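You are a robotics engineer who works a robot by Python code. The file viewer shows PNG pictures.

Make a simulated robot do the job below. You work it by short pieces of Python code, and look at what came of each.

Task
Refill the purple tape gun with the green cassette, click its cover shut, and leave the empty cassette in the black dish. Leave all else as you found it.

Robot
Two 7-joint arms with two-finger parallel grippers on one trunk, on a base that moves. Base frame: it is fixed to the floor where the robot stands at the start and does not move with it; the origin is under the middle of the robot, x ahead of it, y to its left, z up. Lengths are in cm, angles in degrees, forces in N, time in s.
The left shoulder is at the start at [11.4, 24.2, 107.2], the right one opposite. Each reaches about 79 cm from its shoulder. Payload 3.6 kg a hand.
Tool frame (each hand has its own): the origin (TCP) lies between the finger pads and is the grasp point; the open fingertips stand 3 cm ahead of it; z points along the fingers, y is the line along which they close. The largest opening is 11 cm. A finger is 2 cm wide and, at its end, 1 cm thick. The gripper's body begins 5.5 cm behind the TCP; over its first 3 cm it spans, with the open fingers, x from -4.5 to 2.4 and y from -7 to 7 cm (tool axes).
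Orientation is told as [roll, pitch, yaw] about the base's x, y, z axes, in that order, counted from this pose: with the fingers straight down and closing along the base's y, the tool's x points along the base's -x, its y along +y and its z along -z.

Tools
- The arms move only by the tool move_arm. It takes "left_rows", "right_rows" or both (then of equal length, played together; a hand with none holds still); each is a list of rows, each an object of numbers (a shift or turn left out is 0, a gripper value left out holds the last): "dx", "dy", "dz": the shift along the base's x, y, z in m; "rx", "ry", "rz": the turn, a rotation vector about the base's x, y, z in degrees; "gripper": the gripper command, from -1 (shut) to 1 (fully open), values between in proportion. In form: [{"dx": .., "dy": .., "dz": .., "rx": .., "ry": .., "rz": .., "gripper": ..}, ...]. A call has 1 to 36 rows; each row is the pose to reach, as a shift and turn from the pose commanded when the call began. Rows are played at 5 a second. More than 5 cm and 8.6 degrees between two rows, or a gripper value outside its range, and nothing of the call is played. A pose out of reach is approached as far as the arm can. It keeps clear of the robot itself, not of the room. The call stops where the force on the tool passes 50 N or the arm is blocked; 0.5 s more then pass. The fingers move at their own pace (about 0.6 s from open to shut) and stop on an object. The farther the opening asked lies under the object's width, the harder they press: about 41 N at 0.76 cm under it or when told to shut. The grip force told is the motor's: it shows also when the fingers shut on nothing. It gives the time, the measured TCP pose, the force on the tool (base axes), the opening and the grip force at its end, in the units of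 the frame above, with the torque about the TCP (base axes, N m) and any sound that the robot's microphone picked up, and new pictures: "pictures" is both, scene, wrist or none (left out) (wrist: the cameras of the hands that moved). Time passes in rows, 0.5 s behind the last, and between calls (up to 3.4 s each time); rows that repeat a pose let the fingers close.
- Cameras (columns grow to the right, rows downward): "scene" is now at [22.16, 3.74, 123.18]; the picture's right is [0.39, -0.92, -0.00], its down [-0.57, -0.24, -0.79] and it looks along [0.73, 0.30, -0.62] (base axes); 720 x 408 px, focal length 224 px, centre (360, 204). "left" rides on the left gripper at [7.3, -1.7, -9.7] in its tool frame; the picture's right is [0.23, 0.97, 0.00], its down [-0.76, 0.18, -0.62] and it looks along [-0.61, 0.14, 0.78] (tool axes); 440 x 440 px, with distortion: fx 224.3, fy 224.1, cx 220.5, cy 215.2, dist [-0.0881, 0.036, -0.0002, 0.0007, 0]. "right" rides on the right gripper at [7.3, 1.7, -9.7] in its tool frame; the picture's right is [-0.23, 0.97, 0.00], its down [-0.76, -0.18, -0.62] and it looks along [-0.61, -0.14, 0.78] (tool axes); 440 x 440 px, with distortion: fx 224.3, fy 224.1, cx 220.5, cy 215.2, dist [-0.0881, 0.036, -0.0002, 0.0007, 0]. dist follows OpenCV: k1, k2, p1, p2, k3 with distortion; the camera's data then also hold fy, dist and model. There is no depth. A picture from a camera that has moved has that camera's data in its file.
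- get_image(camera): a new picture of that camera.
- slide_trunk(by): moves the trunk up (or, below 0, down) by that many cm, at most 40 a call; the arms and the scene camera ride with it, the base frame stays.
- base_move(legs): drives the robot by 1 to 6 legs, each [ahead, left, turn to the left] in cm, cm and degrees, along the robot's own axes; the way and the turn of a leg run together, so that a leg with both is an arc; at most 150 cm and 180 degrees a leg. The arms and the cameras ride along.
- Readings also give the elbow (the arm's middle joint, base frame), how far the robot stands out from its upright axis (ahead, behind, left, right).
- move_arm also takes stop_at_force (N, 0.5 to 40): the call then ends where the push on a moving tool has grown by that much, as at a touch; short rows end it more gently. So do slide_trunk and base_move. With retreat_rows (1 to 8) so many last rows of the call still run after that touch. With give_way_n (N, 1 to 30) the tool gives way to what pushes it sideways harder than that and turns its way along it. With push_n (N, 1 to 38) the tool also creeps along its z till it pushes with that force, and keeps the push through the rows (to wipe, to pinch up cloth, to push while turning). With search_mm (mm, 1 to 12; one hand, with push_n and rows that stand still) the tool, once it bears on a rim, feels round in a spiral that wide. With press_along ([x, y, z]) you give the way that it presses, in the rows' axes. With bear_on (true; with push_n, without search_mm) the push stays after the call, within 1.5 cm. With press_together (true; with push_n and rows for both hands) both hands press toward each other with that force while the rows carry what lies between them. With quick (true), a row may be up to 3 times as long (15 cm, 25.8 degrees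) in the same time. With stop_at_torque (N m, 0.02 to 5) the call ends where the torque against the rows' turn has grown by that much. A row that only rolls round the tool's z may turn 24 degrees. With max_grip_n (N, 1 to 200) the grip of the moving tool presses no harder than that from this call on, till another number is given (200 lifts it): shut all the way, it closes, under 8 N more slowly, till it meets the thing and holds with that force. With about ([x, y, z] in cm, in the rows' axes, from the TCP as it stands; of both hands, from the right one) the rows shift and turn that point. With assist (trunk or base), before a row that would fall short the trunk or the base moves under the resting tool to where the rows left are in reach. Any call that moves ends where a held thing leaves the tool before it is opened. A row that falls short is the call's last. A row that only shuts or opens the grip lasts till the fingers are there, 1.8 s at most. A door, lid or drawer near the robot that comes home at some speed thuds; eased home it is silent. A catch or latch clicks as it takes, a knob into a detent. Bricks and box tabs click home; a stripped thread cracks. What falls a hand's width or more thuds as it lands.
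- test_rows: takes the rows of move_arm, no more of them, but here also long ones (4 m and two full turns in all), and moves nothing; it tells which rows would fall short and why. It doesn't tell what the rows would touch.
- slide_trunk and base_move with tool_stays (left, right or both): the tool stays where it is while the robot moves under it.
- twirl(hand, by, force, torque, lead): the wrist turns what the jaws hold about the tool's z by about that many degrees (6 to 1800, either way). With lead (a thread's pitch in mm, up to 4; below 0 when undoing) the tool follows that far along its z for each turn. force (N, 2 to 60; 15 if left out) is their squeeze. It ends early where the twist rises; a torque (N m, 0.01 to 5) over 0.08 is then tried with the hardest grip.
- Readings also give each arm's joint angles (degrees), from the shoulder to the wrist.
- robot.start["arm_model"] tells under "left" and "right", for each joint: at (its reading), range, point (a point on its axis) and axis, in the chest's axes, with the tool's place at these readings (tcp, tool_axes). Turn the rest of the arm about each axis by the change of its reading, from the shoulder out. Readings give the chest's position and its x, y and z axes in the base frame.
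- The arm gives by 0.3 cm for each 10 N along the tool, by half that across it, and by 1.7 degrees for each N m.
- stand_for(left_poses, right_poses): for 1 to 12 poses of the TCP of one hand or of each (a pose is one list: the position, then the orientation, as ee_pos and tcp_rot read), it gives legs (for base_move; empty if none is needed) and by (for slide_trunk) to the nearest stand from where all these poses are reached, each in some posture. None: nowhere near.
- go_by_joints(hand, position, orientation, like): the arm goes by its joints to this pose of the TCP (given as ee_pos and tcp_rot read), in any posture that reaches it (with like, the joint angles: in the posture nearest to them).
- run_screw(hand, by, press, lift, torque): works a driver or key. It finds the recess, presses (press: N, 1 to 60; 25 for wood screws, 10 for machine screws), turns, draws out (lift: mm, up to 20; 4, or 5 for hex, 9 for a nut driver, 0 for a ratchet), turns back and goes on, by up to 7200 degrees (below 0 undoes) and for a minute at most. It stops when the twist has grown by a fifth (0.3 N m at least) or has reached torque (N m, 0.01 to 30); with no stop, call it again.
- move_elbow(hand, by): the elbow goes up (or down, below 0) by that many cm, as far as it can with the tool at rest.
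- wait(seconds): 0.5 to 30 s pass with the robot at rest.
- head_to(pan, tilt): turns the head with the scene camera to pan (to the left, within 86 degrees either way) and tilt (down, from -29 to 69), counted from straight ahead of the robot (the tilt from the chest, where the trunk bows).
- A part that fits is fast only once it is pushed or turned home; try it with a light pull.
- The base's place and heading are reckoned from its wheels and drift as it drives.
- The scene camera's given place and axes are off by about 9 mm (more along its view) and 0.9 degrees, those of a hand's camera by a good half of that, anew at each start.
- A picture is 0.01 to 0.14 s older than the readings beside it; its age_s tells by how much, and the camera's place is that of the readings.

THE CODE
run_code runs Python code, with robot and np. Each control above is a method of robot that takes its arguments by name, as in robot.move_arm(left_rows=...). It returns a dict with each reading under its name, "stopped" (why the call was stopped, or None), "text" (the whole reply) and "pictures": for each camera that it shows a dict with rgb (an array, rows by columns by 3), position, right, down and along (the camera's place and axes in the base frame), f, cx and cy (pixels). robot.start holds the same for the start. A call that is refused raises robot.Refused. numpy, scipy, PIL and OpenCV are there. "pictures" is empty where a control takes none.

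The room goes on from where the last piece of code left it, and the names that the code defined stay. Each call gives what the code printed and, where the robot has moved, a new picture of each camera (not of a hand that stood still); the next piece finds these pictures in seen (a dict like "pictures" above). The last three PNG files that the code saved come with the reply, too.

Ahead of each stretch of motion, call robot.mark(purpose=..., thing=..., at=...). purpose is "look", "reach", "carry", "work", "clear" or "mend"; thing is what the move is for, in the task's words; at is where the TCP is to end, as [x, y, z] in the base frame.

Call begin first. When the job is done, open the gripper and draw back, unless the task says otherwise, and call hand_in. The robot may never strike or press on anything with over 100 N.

Request:
begin()

```text
The code runs in /workdir/runs/start0.
t: 0.0
left_ee_pos: [37.52, 28.33, 102.45]
left_tcp_rot: [-0.2, 0.0, 0.1]
left_ft_force: [0.4, 0.7, -0.2]
left_torque: [-0.02, 0.01, -0.02]
left_grip_width: 11.01
left_grasp_force: 0.1
left_joint angles: [128.3, 69.3, -83.6, 131.6, 163.9, -132.4, 114.8]
left_elbow: [23.76, 52.19, 112.82]
right_ee_pos: [46.1, -5.13, 103.16]
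right_tcp_rot: [0.0, 0.1, 0.0]
right_ft_force: [0.2, 0.1, 0.1]
right_torque: [0.0, -0.01, 0.01]
right_grip_width: 10.99
right_grasp_force: 0.1
right_joint angles: [133.8, 21.7, -96.1, 102.3, -97.9, 108.3, -135.7]
right_elbow: [37.92, -33.19, 121.16]
trunk travel left (down, up): [-19.0, 57.3]
robot x, y, heading: [0.4, 0.07, 0.2]
stands out: [52.0, 27.0, 58.8, 38.8]
chest position: [9.57, -0.14, 107.7]
chest axes: [[0.9646, 0.0, -0.2636], [0.0, 1.0, -0.0001], [0.2636, 0.0001, 0.9646]]
head pan, tilt: [22.8, 38.0]
at 0 s; pictures: scene, right, left
```

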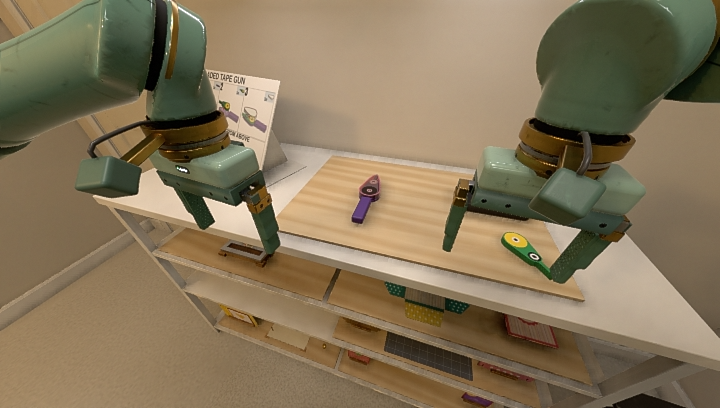

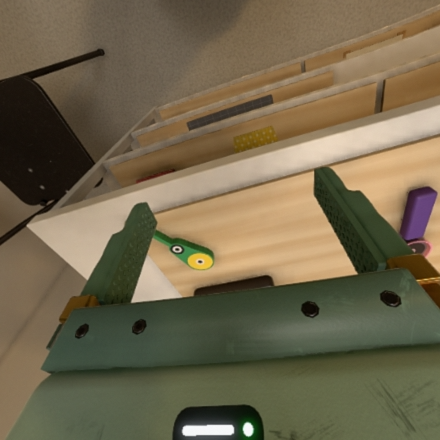

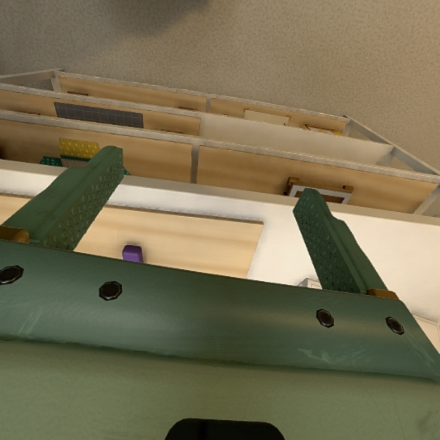

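```python
import cv2, numpy as np
from PIL import Image
print(robot.start.keys())
print(robot.start['arm_model'])
P=robot.start['pictures']
for k,v in P.items():
    print(k,{a:(b if a!='rgb' else b.shape) for a,b in v.items()})
def crop(img,x0,y0,x1,y1,s,name):
    c=img[y0:y1,x0:x1]
    c=cv2.resize(c,None,fx=s,fy=s,interpolation=cv2.INTER_CUBIC)
    Image.fromarray(c).save(name)
crop(P['scene']['rgb'],190,55,310,190,7,'a.png')
crop(P['scene']['rgb'],330,160,410,235,11,'b.png')
crop(P['scene']['rgb'],480,215,580,295,9,'c.png')
```

```text
dict_keys(['stopped', 'text', 't', 'left_ee_pos', 'left_tcp_rot', 'left_ft_force', 'left_torque', 'left_grip_width', 'left_grasp_force', 'left_joint angles', 'left_elbow', 'right_ee_pos', 'right_tcp_rot', 'right_ft_force', 'right_torque', 'right_grip_width', 'right_grasp_force', 'right_joint angles', 'right_elbow', 'trunk travel left (down, up)', 'robot x, y, heading', 'stands out', 'chest position', 'chest axes', 'head pan, tilt', 'pictures', 'arm_model'])
{'left': {'at': [128.3, 69.28, -83.63, 131.59, 163.86, -132.4, 114.77], 'range': [[-66.0, 170.0], [-23.0, 147.0], [-147.0, 147.0], [2.0, 144.0], [-164.0, 164.0], [-164.0, 164.0], [-172.0, 172.0]], 'point': [[1.93, 17.35, 0.02], [1.93, 24.16, 0.02], [4.52, 32.91, 2.07], [12.51, 52.31, 8.8], [17.25, 45.53, 13.79], [23.31, 28.22, 20.66], [24.77, 28.22, 15.36]], 'axis': [[0.0, -1.0, -0.0001], [-0.6203, -0.0001, 0.7844], [-0.2774, -0.9353, -0.2195], [0.6978, -0.0391, -0.7152], [-0.3098, 0.8838, -0.3505], [-0.8908, 0.3624, 0.2741], [-0.2644, 0.0008, 0.9644]], 'slides': [False, False, False, False, False, False, False], 'tcp': [28.34, 28.2, 2.34], 'tool_axes': [[-0.9644, -0.0011, -0.2644], [-0.0008, 1.0, -0.0011], [0.2644, -0.0008, -0.9644]]}, 'right': {'at': [133.75, 21.66, -96.13, 102.32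, -97.87, 108.27, -135.69], 'range': [[-66.0, 170.0], [-23.0, 147.0], [-147.0, 147.0], [2.0, 144.0], [-164.0, 164.0], [-164.0, 164.0], [-172.0, 172.0]], 'point': [[1.93, -17.38, 0.01], [1.93, -24.18, 0.01], [8.21, -27.64, 6.03], [23.85, -33.01, 20.59], [27.71, -24.44, 22.86], [31.38, -5.21, 23.56], [32.83, -5.21, 18.25]], 'axis': [[0.0, -1.0, -0.0001], [0.692, 0.0001, -0.7219], [0.671, -0.3691, 0.6431], [-0.6595, 0.0992, 0.7451], [0.1878, 0.9816, 0.0356], [-0.4521, 0.6194, -0.6418], [0.2633, 0.0, -0.9647]], 'slides': [False, False, False, False, False, False, False], 'tcp': [36.39, -5.21, 5.23], 'tool_axes': [[-0.9647, -0.0003, -0.2633], [-0.0003, 1.0, -0.0001], [0.2633, 0.0, -0.9647]]}}
scene {'position': array([ 22.16,   3.74, 123.18]), 'right': array([ 3.874e-01, -9.219e-01, -1.000e-04]), 'down': array([-0.5686, -0.2388, -0.7872]), 'along': array([ 0.7257,  0.305 , -0.6167]), 'f': 223.9, 'cx': 360.0, 'cy': 204.0, 'age_s': 0.064, 'rgb': (408, 720, 3)}
right {'position': array([ 38.87,  -3.5 , 112.81]), 'right': array([2.274e-01, 9.738e-01, 3.000e-04]), 'down': array([ 0.7618, -0.1781,  0.6228]), 'along': array([ 0.6066, -0.1413, -0.7823]), 'f': 224.3, 'cx': 220.5, 'cy': 215.2, 'fy': 224.1, 'dist': array([-0.0881,  0.036 , -0.0002,  0.0007,  0.    ]), 'model': 'radial', 'age_s': 0.09, 'rgb': (440, 440, 3)}
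left {'position': array([ 30.26,  26.46, 112.03]), 'right': array([-2.274e-01,  9.738e-01, -9.000e-04]), 'down': array([0.7616, 0.1785, 0.6231]), 'along': array([ 0.6069,  0.141 , -0.7822]), 'f': 224.3, 'cx': 220.5, 'cy': 215.2, 'fy': 224.1, 'dist': array([-0.0881,  0.036 , -0.0002,  0.0007,  0.    ]), 'model': 'radial', 'age_s': 0.074, 'rgb': (440, 440, 3)}
at 0 s; pictures: a.png, b.png, c.png
```

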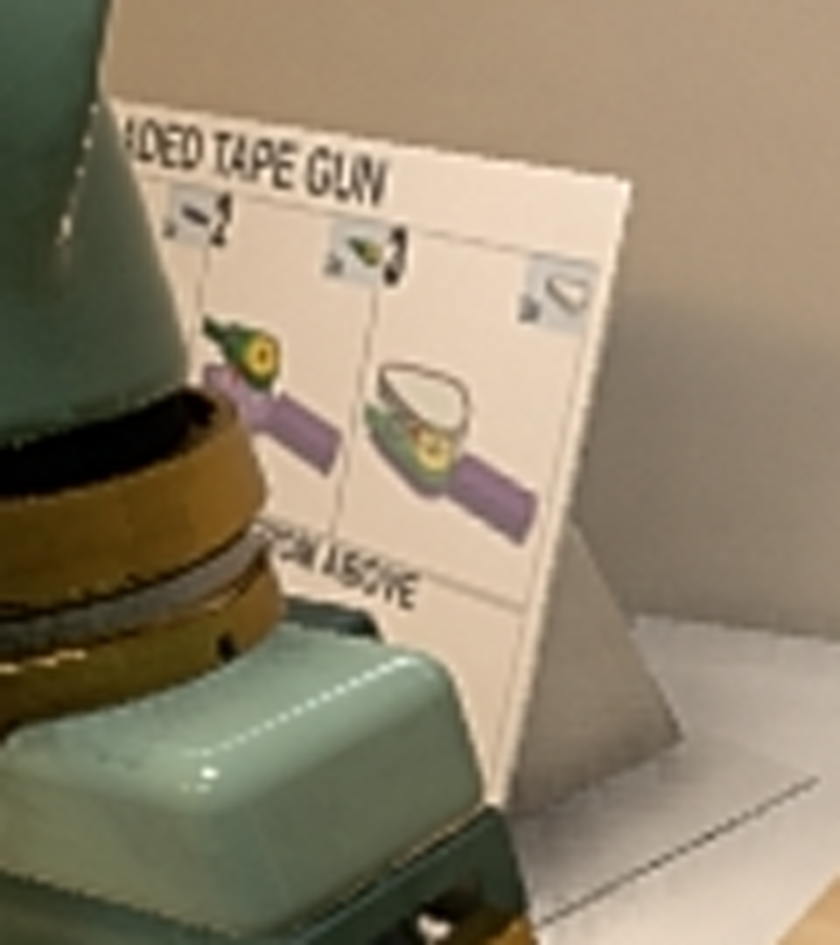

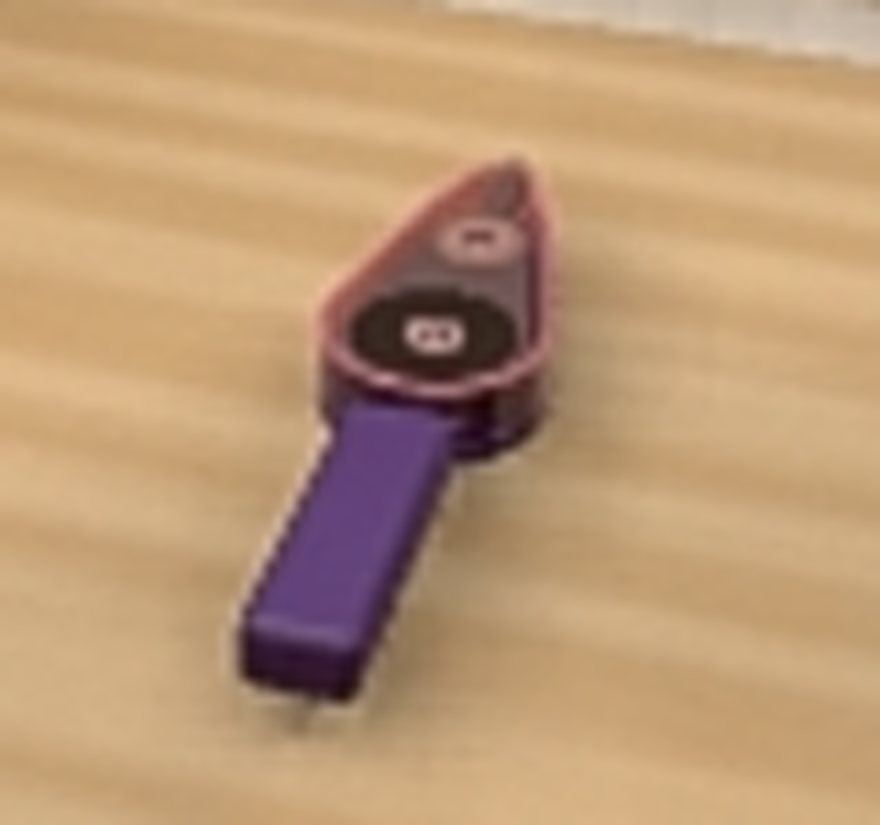

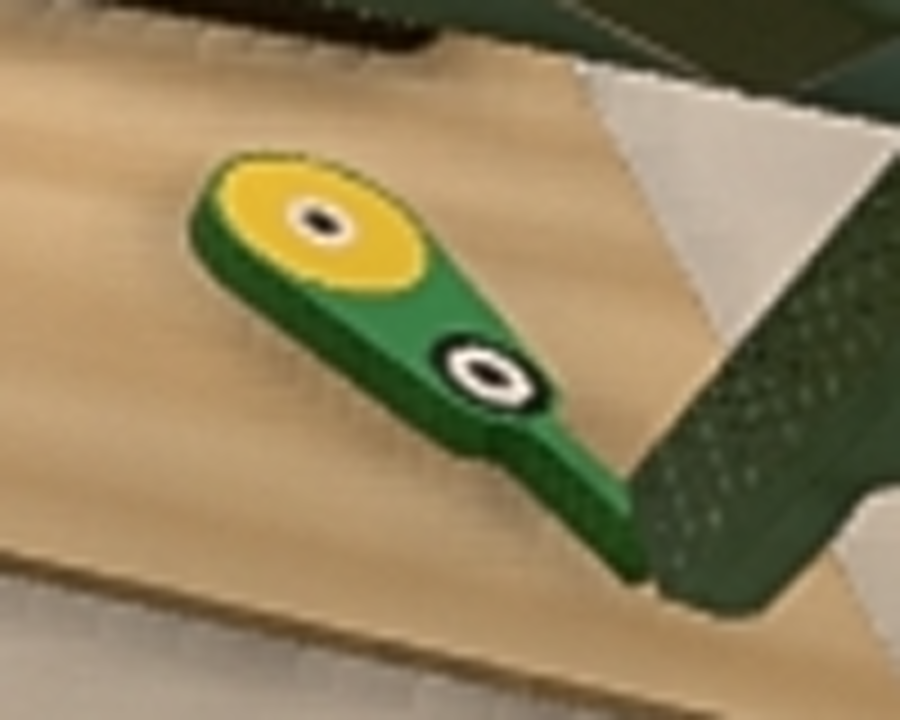

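```python
from scipy.spatial.transform import Rotation as Rot
def ray(c,u,v):
    if 'dist' in c:
        K=np.array([[c['f'],0,c['cx']],[0,c.get('fy',c['f']),c['cy']],[0,0,1.]])
        p=cv2.undistortPoints(np.array([[[u,v]]],float),K,np.array(c['dist'],float))[0,0]
    else:
        p=np.array([(u-c['cx'])/c['f'],(v-c['cy'])/c['f']])
    d=p[0]*np.array(c['right'])+p[1]*np.array(c['down'])+np.array(c['along'])
    return np.array(c['position'],float),d/np.linalg.norm(d)
def onz(c,u,v,z):
    o,d=ray(c,u,v); return o+d*(z-o[2])/d[2]
def tri(obs):
    A=np.zeros((3,3));b=np.zeros(3);R=[]
    for c,u,v in obs:
        o,d=ray(c,u,v);M=np.eye(3)-np.outer(d,d);A+=M;b+=M@o;R.append((o,M))
    p=np.linalg.solve(A,b)
    return p,[float(np.linalg.norm(M@(p-o))) for o,M in R]
def proj(c,p):
    p=np.atleast_2d(np.array(p,float))-np.array(c['position'])
    x=p@np.array(c['right']);y=p@np.array(c['down']);z=p@np.array(c['along'])
    x=x/z;y=y/z
    if 'dist' in c:
        k1,k2,p1,p2,k3=c['dist'];r2=x*x+y*y;s=1+k1*r2+k2*r2*r2+k3*r2**3
        x,y=x*s+2*p1*x*y+p2*(r2+2*x*x),y*s+p1*(r2+2*y*y)+2*p2*x*y
    return np.stack([c['f']*x+c['cx'],c.get('fy',c['f'])*y+c['cy']],1)
np.set_printoptions(precision=2,suppress=True)
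S,R,L=P['scene'],P['right'],P['left']
crop(R['rgb'],140,210,290,310,7,'a.png')
crop(R['rgb'],380,170,440,270,9,'b.png')
crop(L['rgb'],90,200,330,300,4,'c.png')
print('big hub',tri([(S,480+320/9-.5,215+221/9-.5),(R,200.5,261.5)]))
print('small hub',tri([(S,480+488/9-.5,215+373/9-.5),(R,177,249.5)]))
print('handle end',tri([(S,330+300/11-.5,160+640/11-.5),(R,424,192),(L,133,251)]))
```

```text
big hub (array([ 68.55, -14.67,  85.99]), [0.72259759218697, 0.7225975921869455])
small hub (array([ 74.91, -23.13,  76.2 ]), [0.5340732737721653, 0.5340732737721542])
handle end (array([58.87, 19.27, 88.53]), [0.848790069574791, 0.905009815767149, 0.35356600713056385])
at 0 s; pictures: a.png, b.png, c.png
```

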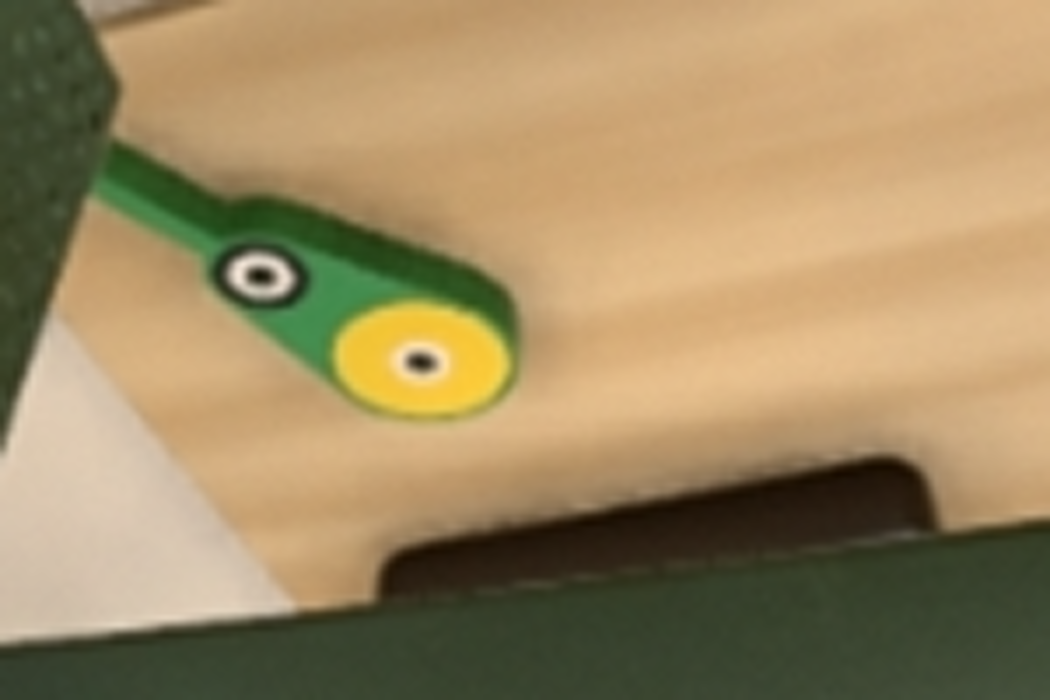

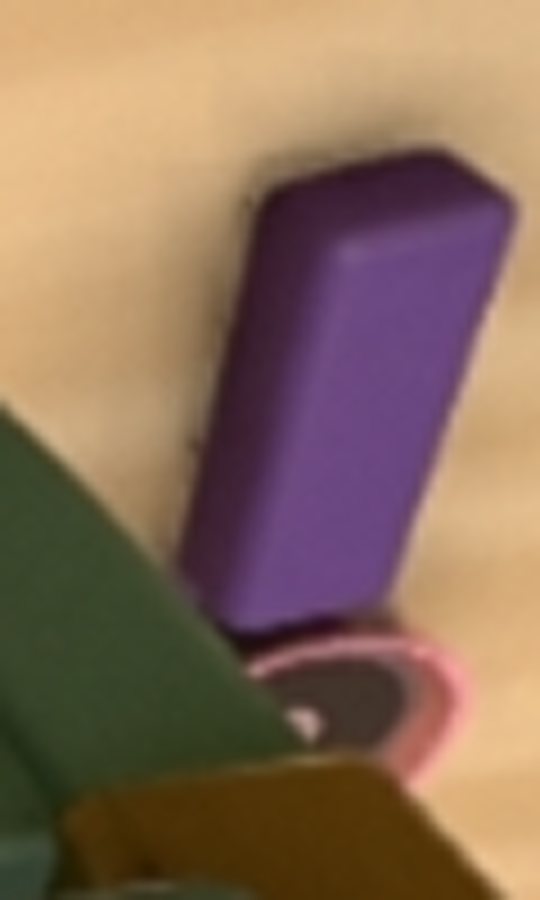

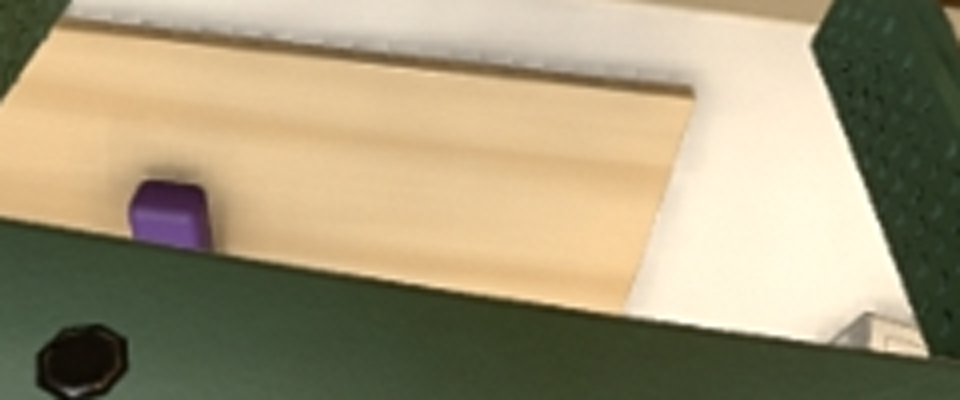

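```python
print('handle top end', tri([(S,330+298/11-.5,160+635/11-.5),(R,380+425/9-.5,170+232/9-.5),(L,90+168/4-.5,200+217/4-.5)]))
print('handle top end RL', tri([(R,380+425/9-.5,170+232/9-.5),(L,90+168/4-.5,200+217/4-.5)]))
print('board corner', tri([(S,274,229),(L,90+694/4-.5,200+98/4-.5)]))
for z in (86,87,88,89):
    print(z)
    for n,(u,v) in dict(bighub=(330+434/11,160+334/11),smallhub=(330+480/11,160+237/11),tip=(330+517/11,160+160/11),hend=(330+298/11,160+635/11),cl=(330+322/11,160+325/11),cr=(330+552/11,160+340/11),gb=(480+320/9,215+221/9),gs=(480+488/9,215+373/9),b1=(274,229),b2=(584,299),b3=(332,155)).items():
        print('  ',n,onz(S,u-.5,v-.5,z))
    print('  R gb',onz(R,140+421/7-.5,210+362/7-.5,z),'gs',onz(R,140+260/7-.5,210+275/7-.5,z),'dish',onz(R,195,289,z),onz(R,271,275,z))
crop(S['rgb'],0,0,720,408,2,'a.png')
```

```text
handle top end (array([58.83, 19.21, 89.05]), [1.0668764166632654, 1.0730018587319987, 0.31952685045578566])
handle top end RL (array([59.34, 18.93, 89.22]), [0.5610449487840018, 0.5610449487839769])
board corner (array([50.26, 37.88, 85.57]), [0.5704247688519405, 0.5704247688519287])
86
   bighub [73.12 22.31 86.  ]
   smallhub [78.12 22.84 86.  ]
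   tip [82.53 23.3  86.  ]
   hend [60.63 20.83 86.  ]
   cl [72.35 25.23 86.  ]
   cr [74.07 19.32 86.  ]
   gb [ 67.63 -14.89  86.  ]
   gs [ 63.76 -17.92  86.  ]
   b1 [49.34 37.33 86.  ]
   b2 [ 56.34 -24.31  86.  ]
   b3 [89.53 43.65 86.  ]
  R gb [ 69.32 -14.53  86.  ] gs [ 65.22 -17.51  86.  ] dish [ 77.76 -18.07  86.  ] [76.56 -2.1  86.  ]
87
   bighub [71.75 21.81 87.  ]
   smallhub [76.61 22.33 87.  ]
   tip [80.9  22.77 87.  ]
   hend [59.6  20.37 87.  ]
   cl [71.   24.65 87.  ]
   cr [72.67 18.9  87.  ]
   gb [ 66.4  -14.39  87.  ]
   gs [ 62.64 -17.34  87.  ]
   b1 [48.61 36.43 87.  ]
   b2 [ 55.42 -23.56  87.  ]
   b3 [87.72 42.58 87.  ]
  R gb [ 68.18 -14.12  87.  ] gs [ 64.24 -16.98  87.  ] dish [ 76.31 -17.53  87.  ] [75.16 -2.15 87.  ]
88
   bighub [70.38 21.31 88.  ]
   smallhub [75.11 21.82 88.  ]
   tip [79.28 22.25 88.  ]
   hend [58.56 19.92 88.  ]
   cl [69.65 24.07 88.  ]
   cr [71.27 18.49 88.  ]
   gb [ 65.18 -13.89  88.  ]
   gs [ 61.52 -16.75  88.  ]
   b1 [47.88 35.53 88.  ]
   b2 [ 54.5 -22.8  88. ]
   b3 [85.91 41.5  88.  ]
  R gb [ 67.04 -13.71  88.  ] gs [ 63.26 -16.46  88.  ] dish [ 74.86 -16.99  88.  ] [73.75 -2.2  88.  ]
89
   bighub [69.   20.81 89.  ]
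   smallhub [73.6 21.3 89. ]
   tip [77.66 21.72 89.  ]
   hend [57.53 19.46 89.  ]
   cl [68.3  23.49 89.  ]
   cr [69.88 18.07 89.  ]
   gb [ 63.96 -13.39  89.  ]
   gs [ 60.4  -16.17  89.  ]
   b1 [47.15 34.62 89.  ]
   b2 [ 53.58 -22.05  89.  ]
   b3 [84.09 40.43 89.  ]
  R gb [ 65.91 -13.3   89.  ] gs [ 62.27 -15.94  89.  ] dish [ 73.41 -16.44  89.  ] [72.35 -2.26 89.  ]
at 0 s; pictures: a.png
```

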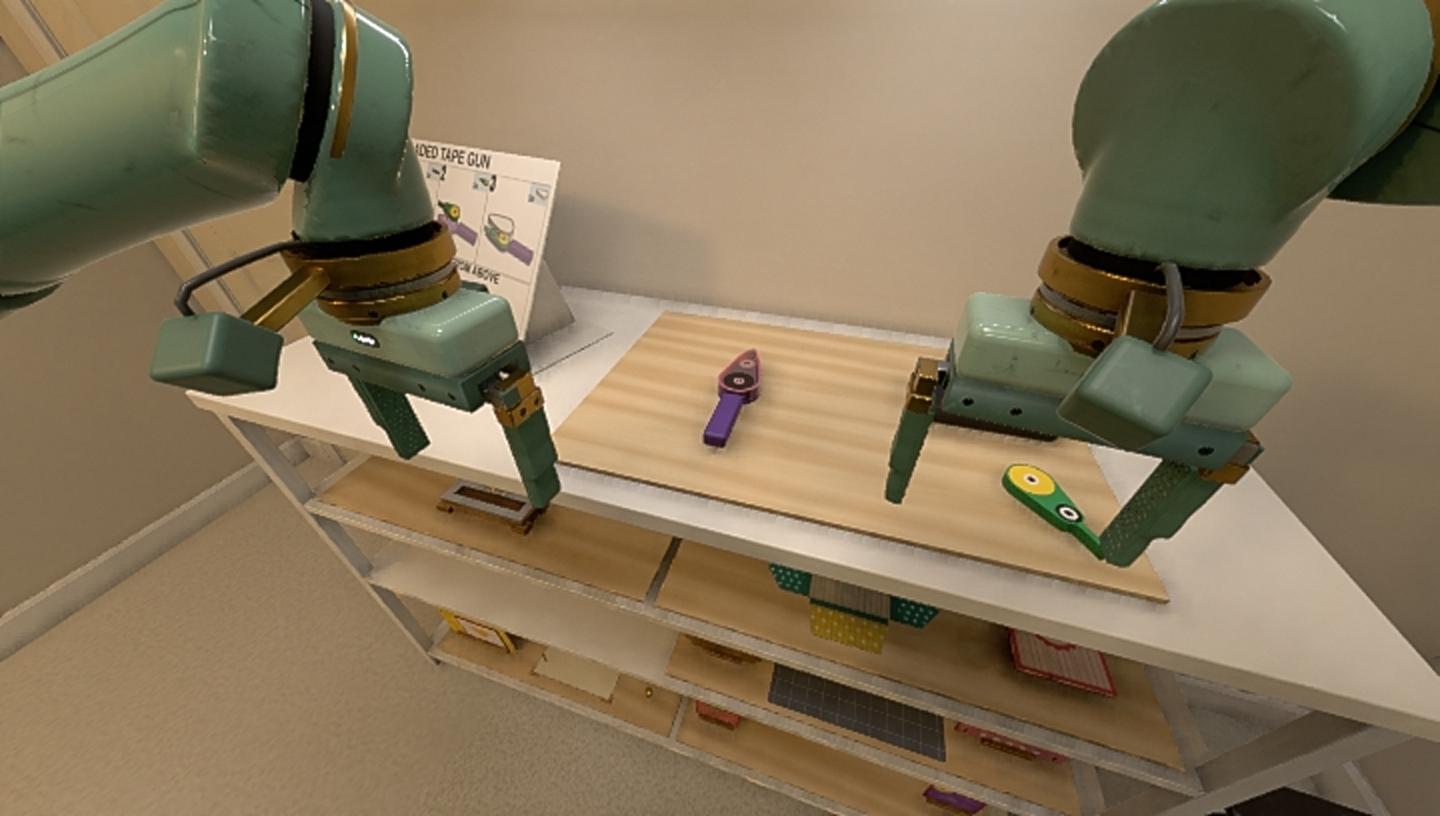

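```python
R0=np.diag([-1.,1,-1])
def Rm(rpy): return Rot.from_euler('xyz',rpy,degrees=True).as_matrix()@R0
def rpy_of(M): return Rot.from_matrix(M@R0.T).as_euler('xyz',degrees=True)
print(Rm([0,-45,6.5]))
for uv in [(94,196),(280,247),(500,304),(719,358)]: print('front edge',onz(S,*uv,85.4))
for uv in [(285,143),(470,168)]: print('back edge',onz(S,*uv,85.4))
for uv in [(265,175),(287,160),(306,166)]: print('card',onz(S,*uv,85.4))
lp=[[60.5,19.5,89.3,0,-45,6.5],[54,19,97,0,-45,6.5]]
rp=[[71,21,90,0,0,6.5],[71,21,100,0,0,6.5],[67,-15,89.3,0,0,-143.5],[82,-9,91,0,0,-83],[70,5,89.5,0,0,6.5]]
r=robot.stand_for(left_poses=lp,right_poses=rp);print(r['text'])
r=robot.stand_for(right_poses=rp);print(r['text'])
```

```text
[[-0.7  -0.11  0.7 ]
 [-0.08  0.99  0.08]
 [-0.71  0.   -0.71]]
front edge [40.51 94.19 85.4 ]
front edge [45.68 32.7  85.4 ]
front edge [ 50.02 -11.01  85.4 ]
front edge [ 53.33 -39.88  85.4 ]
back edge [92.69 67.51 85.4 ]
back edge [99.81 -4.7  85.4 ]
card [68.77 57.11 85.4 ]
card [80.32 57.1  85.4 ]
card [79.16 48.15 85.4 ]
legs: [[15.0, 7.5, 0.0], [0.0, 0.0, 30.0]]
by: 0.0
legs: [[22.5, 15.0, 0.0]]
by: 0.0
at 0 s; pictures: scene
```

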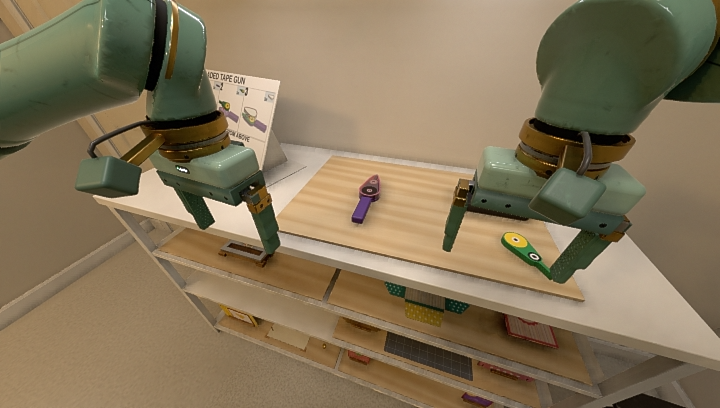

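```python
from scipy.optimize import least_squares
AM=robot.start['arm_model']
def fk(h,q):
    m=AM[h];Rr=np.eye(3);t=np.zeros(3);pts=[]
    for i in range(7):
        a=np.array(m['axis'][i]);p=np.array(m['point'][i])
        pts.append(Rr@p+t)
        Ri=Rot.from_rotvec(a/np.linalg.norm(a)*np.radians(q[i]-m['at'][i])).as_matrix()
        t=Rr@(p-Ri@p)+t;Rr=Rr@Ri
    return Rr@np.array(m['tcp'])+t,Rr@np.array(m['tool_axes']).T,pts
C0=np.array(robot.start['chest position']);A0=np.array(robot.start['chest axes']).T
for h in('left','right'):
    p,M,pts=fk(h,AM[h]['at']);print(C0+A0@p,rpy_of(A0@M),[np.round(C0+A0@x,1) for x in pts])
def chest(dx,dy,th):
    Z=Rot.from_euler('z',th,degrees=True).as_matrix();return Z@C0+[dx,dy,0],Z@A0
def ik(h,pos,rpy,ch,q0,w=0.01):
    C,A=ch;pt=A.T@(np.array(pos)-C);Mt=A.T@Rm(rpy);rg=np.array(AM[h]['range']);q0=np.clip(q0,rg[:,0]+3.1,rg[:,1]-3.1)
    def f(q):
        p,M,_=fk(h,q);return np.r_[p-pt,Rot.from_matrix(M@Mt.T).as_rotvec(degrees=True)*.5,w*(q-q0)]
    s=least_squares(f,q0,bounds=(rg[:,0]+3,rg[:,1]-3))
    _,_,pts=fk(h,s.x)
    return s.x,np.linalg.norm(s.fun[:6]),C+A@pts[3]
for st in [(15,7.5,30),(15,12,15),(15,15,6.5),(13,10,20)]:
    ch=chest(*st);print(st)
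    q=np.array(AM['left']['at'])
    for p in lp[::-1]:
        q,e,el=ik('left',p[:3],p[3:],ch,q);print('  L',q.round(0),round(e,2),el)
    q=np.array(AM['right']['at'])
    for p in [rp[1],rp[0],rp[4],rp[3],rp[2]]:
        q,e,el=ik('right',p[:3],p[3:],ch,q);print('  R',p,q.round(0),round(e,2),el)
```

```text
[ 37.52  28.06 102.48] [-0.05 -0.05  0.06] [array([ 11.4,  17.2, 107.2]), array([ 11.4,  24. , 107.2]), array([ 14.5,  32.8, 108.5]), array([ 24. ,  52.2, 112.9]), array([ 29.8,  45.4, 116.5]), array([ 37.5,  28.1, 121.5]), array([ 37.5,  28.1, 116. ])]
[ 46.05  -5.35 103.15] [-0.01  0.02  0.02] [array([ 11.4, -17.5, 107.2]), array([ 11.4, -24.3, 107.2]), array([ 19.1, -27.8, 111.4]), array([ 38. , -33.1, 121.3]), array([ 42.3, -24.6, 122.4]), array([ 46. ,  -5.3, 122.2]), array([ 46. ,  -5.3, 116.7])]
(15, 7.5, 30)
  L [ 110.   -1.  -86.  126.   96. -125.  143.] 0.03 [ 41.53  46.42 109.95]
  L [  99.   -1.  -94.  113.   73. -109.  127.] 0.02 [ 41.5   46.34 103.84]
  R [71, 21, 100, 0, 0, 6.5] [ 131.   32. -105.   92. -103.  108. -135.] 0.0 [ 66.29  -7.57 118.49]
  R [71, 21, 90, 0, 0, 6.5] [ 119.   34. -106.   96. -108.   97. -127.] 0.01 [ 67.83  -7.48 113.13]
  R [70, 5, 89.5, 0, 0, 6.5] [ 125.   64. -112.  119. -114.  100. -133.] 0.01 [ 64.03 -23.13 111.83]
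  R [82, -9, 91, 0, 0, -83] [ 126.   76. -110.   95. -120.  109.  -84.] 0.01 [ 60.53 -28.43 109.93]
  R [67, -15, 89.3, 0, 0, -143.5] [ 130.  105. -108.  130. -133.  122.  -23.] 0.03 [ 48.5  -36.85 104.03]
(15, 12, 15)
  L [ 119.    3.  -91.  133.  109. -131.  166.] 0.03 [ 49.57  44.74 114.55]
  L [ 105.    6.  -98.  122.   84. -121.  149.] 0.02 [ 50.01  46.53 106.45]
  R [71, 21, 100, 0, 0, 6.5] [ 128.   15. -103.   79. -101.  107. -145.] 0.01 [ 61.4   -6.33 118.73]
  R [71, 21, 90, 0, 0, 6.5] [ 118.   16. -105.   83. -106.   97. -136.] 0.01 [ 63.06  -6.54 113.08]
  R [70, 5, 89.5, 0, 0, 6.5] [ 122.   45. -109.  108. -110.   95. -140.] 0.01 [ 60.09 -21.78 113.25]
  R [82, -9, 91, 0, 0, -83] [ 120.   53. -108.   80. -112.  103.  -89.] 0.01 [ 58.28 -25.51 111.76]
  R [67, -15, 89.3, 0, 0, -143.5] [ 121.   82. -105.  120. -123.  109.  -19.] 0.03 [ 47.19 -36.1  108.45]
(15, 15, 6.5)
  L [ 139.    2. -102.  135.  108. -109.  169.] 0.1 [ 50.14  41.38 123.87]
  L [ 124.    4. -113.  126.   88. -106.  162.] 0.01 [ 53.54  42.8  116.17]
  R [71, 21, 100, 0, 0, 6.5] [ 128.    6. -102.   71. -100.  107. -152.] 0.02 [ 58.17  -4.99 118.57]
  R [71, 21, 90, 0, 0, 6.5] [ 117.    7. -104.   76. -105.   97. -143.] 0.01 [ 59.83  -5.43 112.89]
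  R [70, 5, 89.5, 0, 0, 6.5] [ 121.   35. -108.  100. -108.   94. -146.] 0.01 [ 57.12 -20.44 113.49]
  R [82, -9, 91, 0, 0, -83] [ 118.   39. -107.   68. -109.  102.  -95.] 0.01 [ 56.44 -22.46 111.95]
  R [67, -15, 89.3, 0, 0, -143.5] [ 117.   70. -102.  112. -120.  106.  -22.] 0.04 [ 45.59 -34.44 109.35]
(13, 10, 20)
  L [ 113.    3.  -88.  128.  101. -129.  153.] 0.03 [ 45.05  46.09 111.41]
  L [ 101.    5.  -95.  116.   77. -114.  136.] 0.02 [ 45.01  46.78 104.64]
  R [71, 21, 100, 0, 0, 6.5] [ 128.   19. -104.   77. -102.  108. -145.] 0.01 [ 61.16  -6.25 118.52]
  R [71, 21, 90, 0, 0, 6.5] [ 118.   20. -106.   82. -106.   97. -137.] 0.01 [ 62.77  -6.48 112.95]
  R [70, 5, 89.5, 0, 0, 6.5] [ 123.   49. -110.  107. -110.   96. -140.] 0.01 [ 60.05 -21.81 112.96]
  R [82, -9, 91, 0, 0, -83] [ 121.   57. -109.   79. -113.  104.  -89.] 0.01 [ 58.29 -25.54 111.52]
  R [67, -15, 89.3, 0, 0, -143.5] [ 123.   86. -106.  119. -124.  110.  -19.] 0.03 [ 47.38 -36.27 107.94]
at 0 s; pictures: none, as the robot has not moved
```

```python
robot.mark(purpose="reach",thing="purple tape gun",at=[59,21,103])
r=robot.base_move(legs=[[15.4,7.5,20]]);print(r['text'])
last=r
```

```text
t: 2.7
left_ee_pos: [39.32, 49.66, 102.38]
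left_tcp_rot: [-0.2, 0.0, 20.6]
left_ft_force: [-0.4, -0.7, 0.4]
left_torque: [-0.01, 0.02, 0.03]
left_grip_width: 11.01
left_grasp_force: 0.1
left_joint angles: [128.2, 69.3, -83.6, 131.5, 163.8, -132.4, 114.7]
left_elbow: [18.26, 67.37, 112.93]
right_ee_pos: [59.09, 21.44, 103.06]
right_tcp_rot: [0.0, 0.2, 20.6]
right_ft_force: [0.0, -1.1, -0.6]
right_torque: [-0.01, -0.02, 0.02]
right_grip_width: 10.99
right_grasp_force: 0.1
right_joint angles: [133.7, 21.6, -96.2, 102.3, -97.9, 108.3, -135.7]
right_elbow: [61.46, -7.86, 121.47]
trunk travel left (down, up): [-19.0, 57.3]
robot x, y, heading: [14.33, 9.75, 20.8]
stands out: [52.0, 30.3, 58.8, 38.8]
chest position: [23.01, 13.34, 107.75]
chest axes: [[0.9029, 0.3395, -0.2636], [-0.3519, 0.936, 0.0001], [0.2468, 0.0927, 0.9646]]
head pan, tilt: [22.8, 38.0]
at 3 s; pictures: scene, right, left
```

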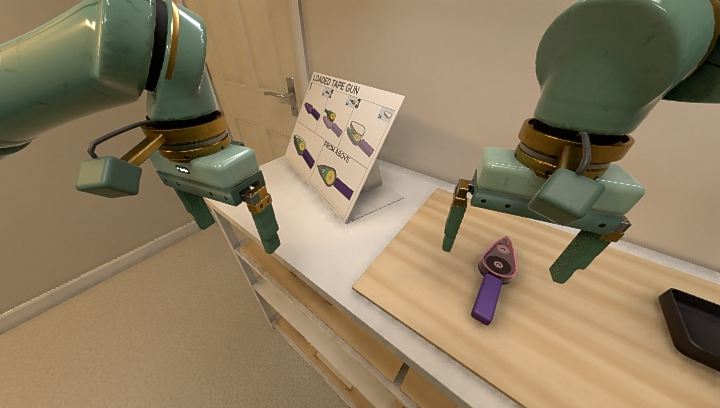

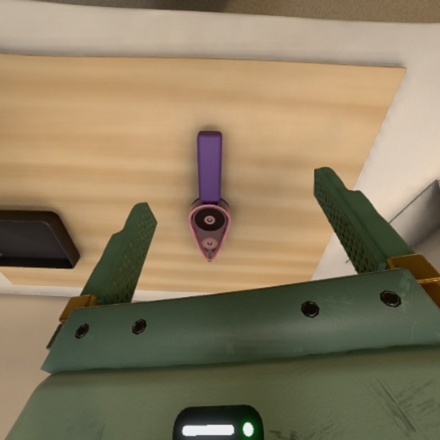

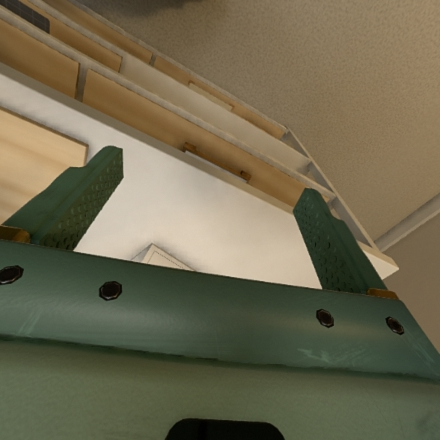

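```python
def shot(cam,n=4):
    a=[]
    for i in range(n):
        c=robot.get_image(camera=cam)['pictures'][cam];a.append(c['rgb'].astype(float))
    c=dict(c);c['rgb']=np.mean(a,0).round().astype(np.uint8);return c
S1=shot('scene');R1=shot('right');L1=seen['left']
crop(S1['rgb'],275,65,415,230,7,'a.png')
crop(S1['rgb'],455,225,535,335,10,'b.png')
crop(R1['rgb'],170,120,250,275,8,'c.png')
```

```text
at 3 s; pictures: a.png, b.png, c.png
```

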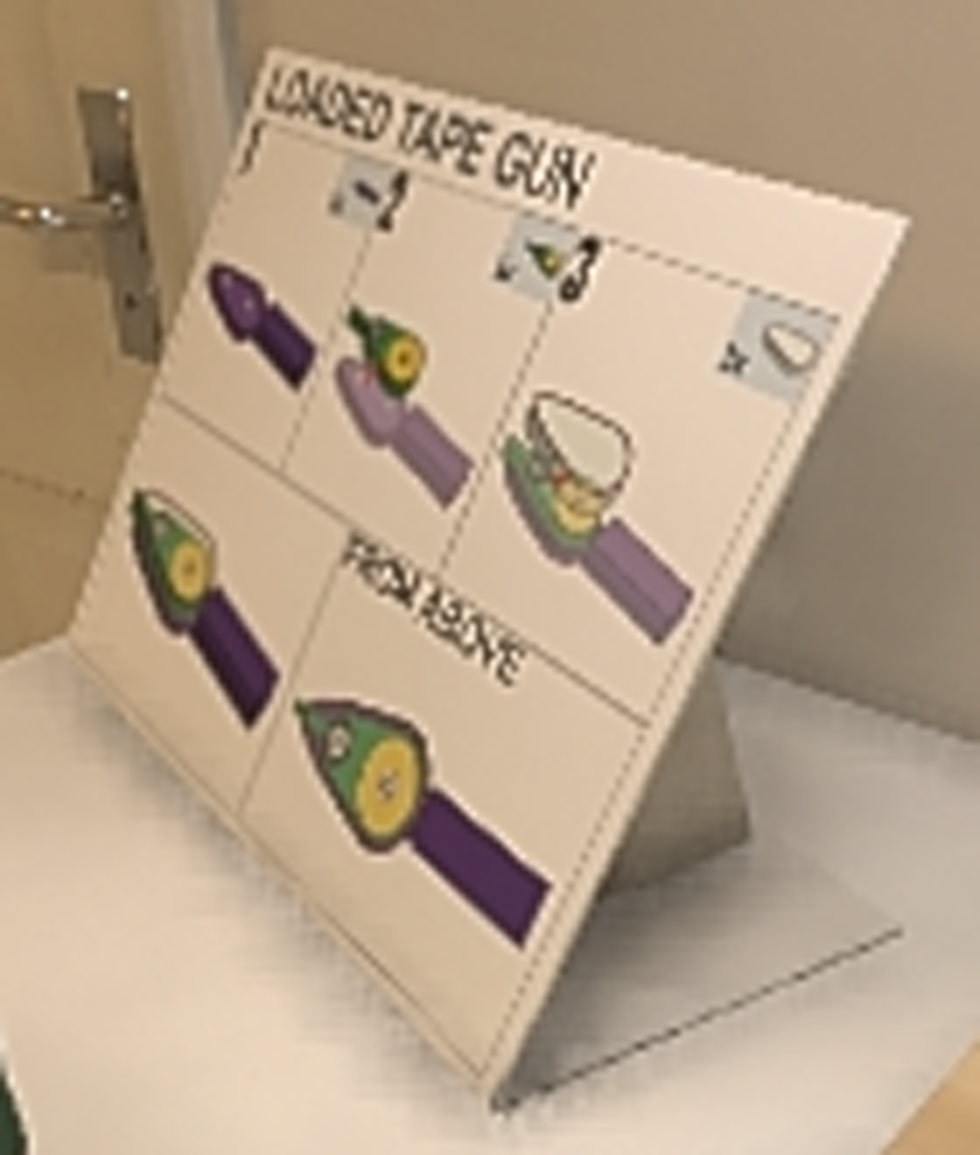

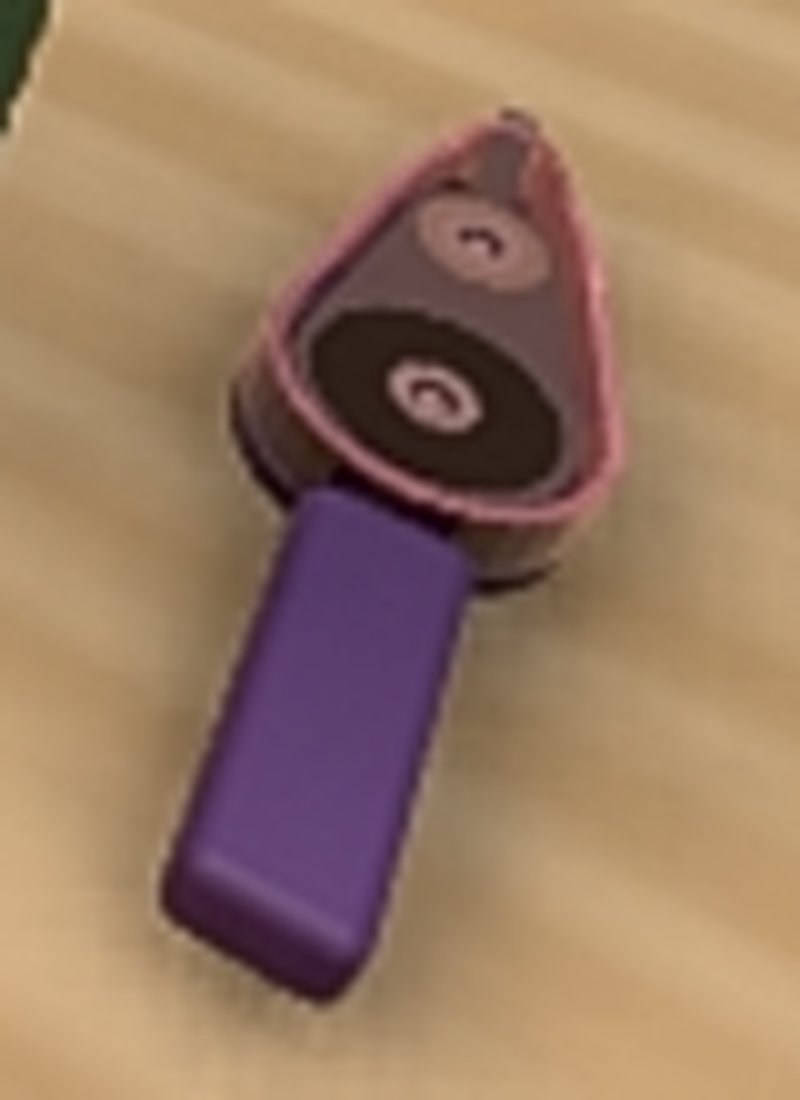

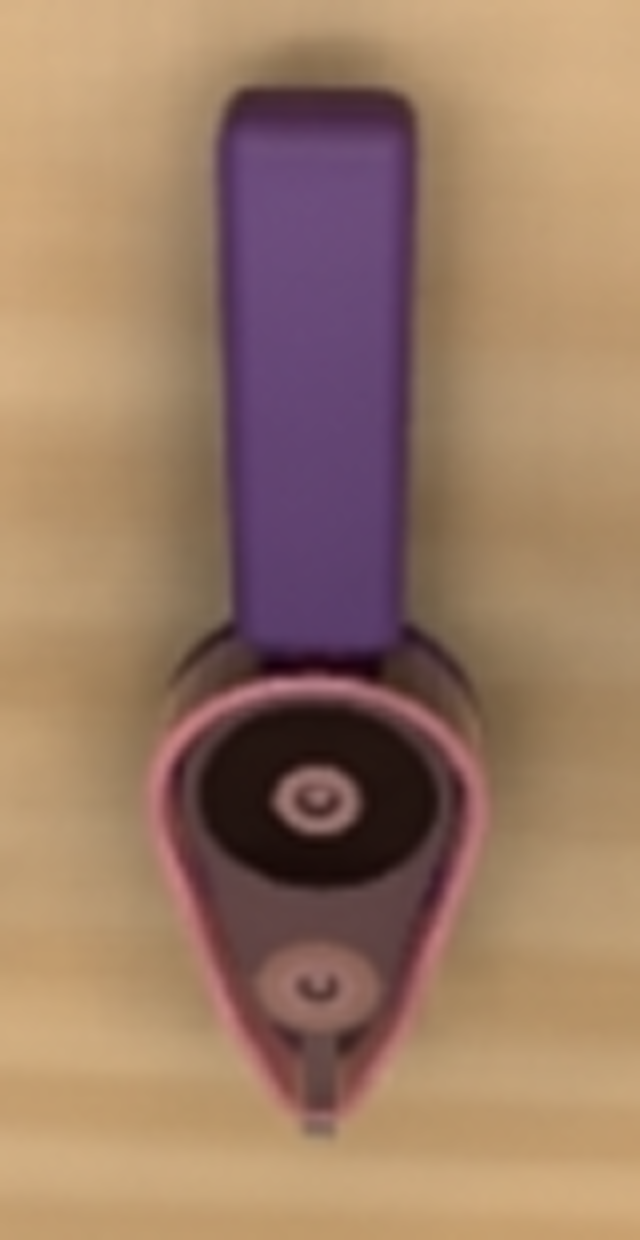

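```python
src=np.float32([[275+270/7,65+47/7],[275+908/7,65+217/7],[275+492/7,65+1103/7],[275+68/7,65+640/7]])-.5
H=cv2.getPerspectiveTransform(src,np.float32([[0,0],[1100,0],[1100,850],[0,850]]))
Image.fromarray(cv2.warpPerspective(S1['rgb'],H,(1100,850),flags=cv2.INTER_CUBIC)).save('a.png')
def cp(x0,y0,s): return lambda u,v:(x0+u/s-.5,y0+v/s-.5)
s1=cp(455,225,10);r1=cp(170,120,8);s0=cp(330,160,11);r0=cp(380,170,9);l0=cp(90,200,4)
print('big',tri([(S1,*s1(434,398)),(R1,*r1(318,800))]),tri([(R,*r0(296,722)),(R1,*r1(318,800))]),tri([(S,*s0(434,334)),(S1,*s1(434,398))]))
print('hend',tri([(R,*r0(425,232)),(R1,*r1(317,135))]),tri([(S,*s0(298,635)),(S1,*s1(272,905))]))
print('corner',tri([(L,*l0(694,98)),(R1,405.5,68.5)]),tri([(L1,87,147),(R1,405.5,68.5)]),tri([(L,*l0(694,98)),(L1,87,147)]))
for z in(87.5,88,88.5,89):
    print(z,[onz(R1,*r1(*uv),z)[:2] for uv in [(318,800),(318,986),(318,1132),(148,805),(488,805),(318,675),(220,150),(416,150),(238,640),(402,640)]])
def topview(c,x0,x1,y0,y1,z,ppc,name=None,grid=1):
    xs=x1-(np.arange(int((x1-x0)*ppc))+.5)/ppc; ys=y1-(np.arange(int((y1-y0)*ppc))+.5)/ppc
    X,Y=np.meshgrid(xs,ys,indexing='ij')
    uv=proj(c,np.stack([X.ravel(),Y.ravel(),np.full(X.size,z)],1)).astype(np.float32).reshape(*X.shape,2)
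    im=cv2.remap(c['rgb'],uv[...,0],uv[...,1],cv2.INTER_CUBIC)
    if grid:
        for x in range(int(np.ceil(x0)),int(x1)+1,grid):
            yy=int((x1-x)*ppc);cv2.line(im,(0,yy),(12,yy),(0,0,255),1);cv2.putText(im,str(x),(14,yy+4),0,.4,(0,0,255),1)
        for y in range(int(np.ceil(y0)),int(y1)+1,grid):
            xx=int((y1-y)*ppc);cv2.line(im,(xx,0),(xx,12),(0,0,255),1);cv2.putText(im,str(y),(xx-8,24),0,.4,(0,0,255),1)
    if name: Image.fromarray(im).save(name)
    return im
Image.fromarray(np.hstack([topview(R1,56,83,15,27,88.3,40),topview(S1,56,83,15,27,88.3,40)])).save('b.png')
```

```text
big (array([74.76, 20.94, 84.52]), [0.6409541572373467, 0.6409541572373441]) (array([71.7 , 21.33, 88.75]), [0.10707440068332923, 0.10707440068331563]) (array([68.85, 20.58, 89.43]), [0.28054384840259583, 0.28054384840257623])
hend (array([60.31, 20.06, 88.63]), [0.2760054309840681, 0.2760054309840786]) (array([57.68, 19.3 , 89.23]), [0.29947477914177045, 0.29947477914176124])
corner (array([50.82, 38.44, 86.43]), [0.7105176272832331, 0.7105176272832241]) (array([50.48, 38.07, 87.35]), [0.7165332340361731, 0.7165332340361769]) (array([50.13, 37.59, 86.72]), [0.03381965823165627, 0.03381965823165471])
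87.5 [array([72.6 , 21.42]), array([77.39, 21.9 ]), array([81.84, 22.33]), array([73.13, 18.34]), array([72.31, 24.52]), array([69.81, 21.14]), array([60.83, 18.83]), array([60.48, 21.61]), array([69.26, 19.72]), array([68.89, 22.49])]
88 [array([72.19, 21.4 ]), array([76.88, 21.87]), array([81.24, 22.29]), array([72.71, 18.38]), array([71.9 , 24.44]), array([69.45, 21.13]), array([60.65, 18.87]), array([60.3 , 21.58]), array([68.91, 19.73]), array([68.55, 22.45])]
88.5 [array([71.77, 21.38]), array([76.38, 21.84]), array([80.65, 22.25]), array([72.28, 18.42]), array([71.5 , 24.35]), array([69.09, 21.12]), array([60.47, 18.9 ]), array([60.13, 21.56]), array([68.56, 19.74]), array([68.21, 22.41])]
89 [array([71.36, 21.36]), array([75.87, 21.81]), array([80.05, 22.22]), array([71.86, 18.46]), array([71.09, 24.27]), array([68.74, 21.1 ]), array([60.29, 18.93]), array([59.96, 21.53]), array([68.22, 19.76]), array([67.88, 22.37])]
at 3 s; pictures: a.png, b.png
```

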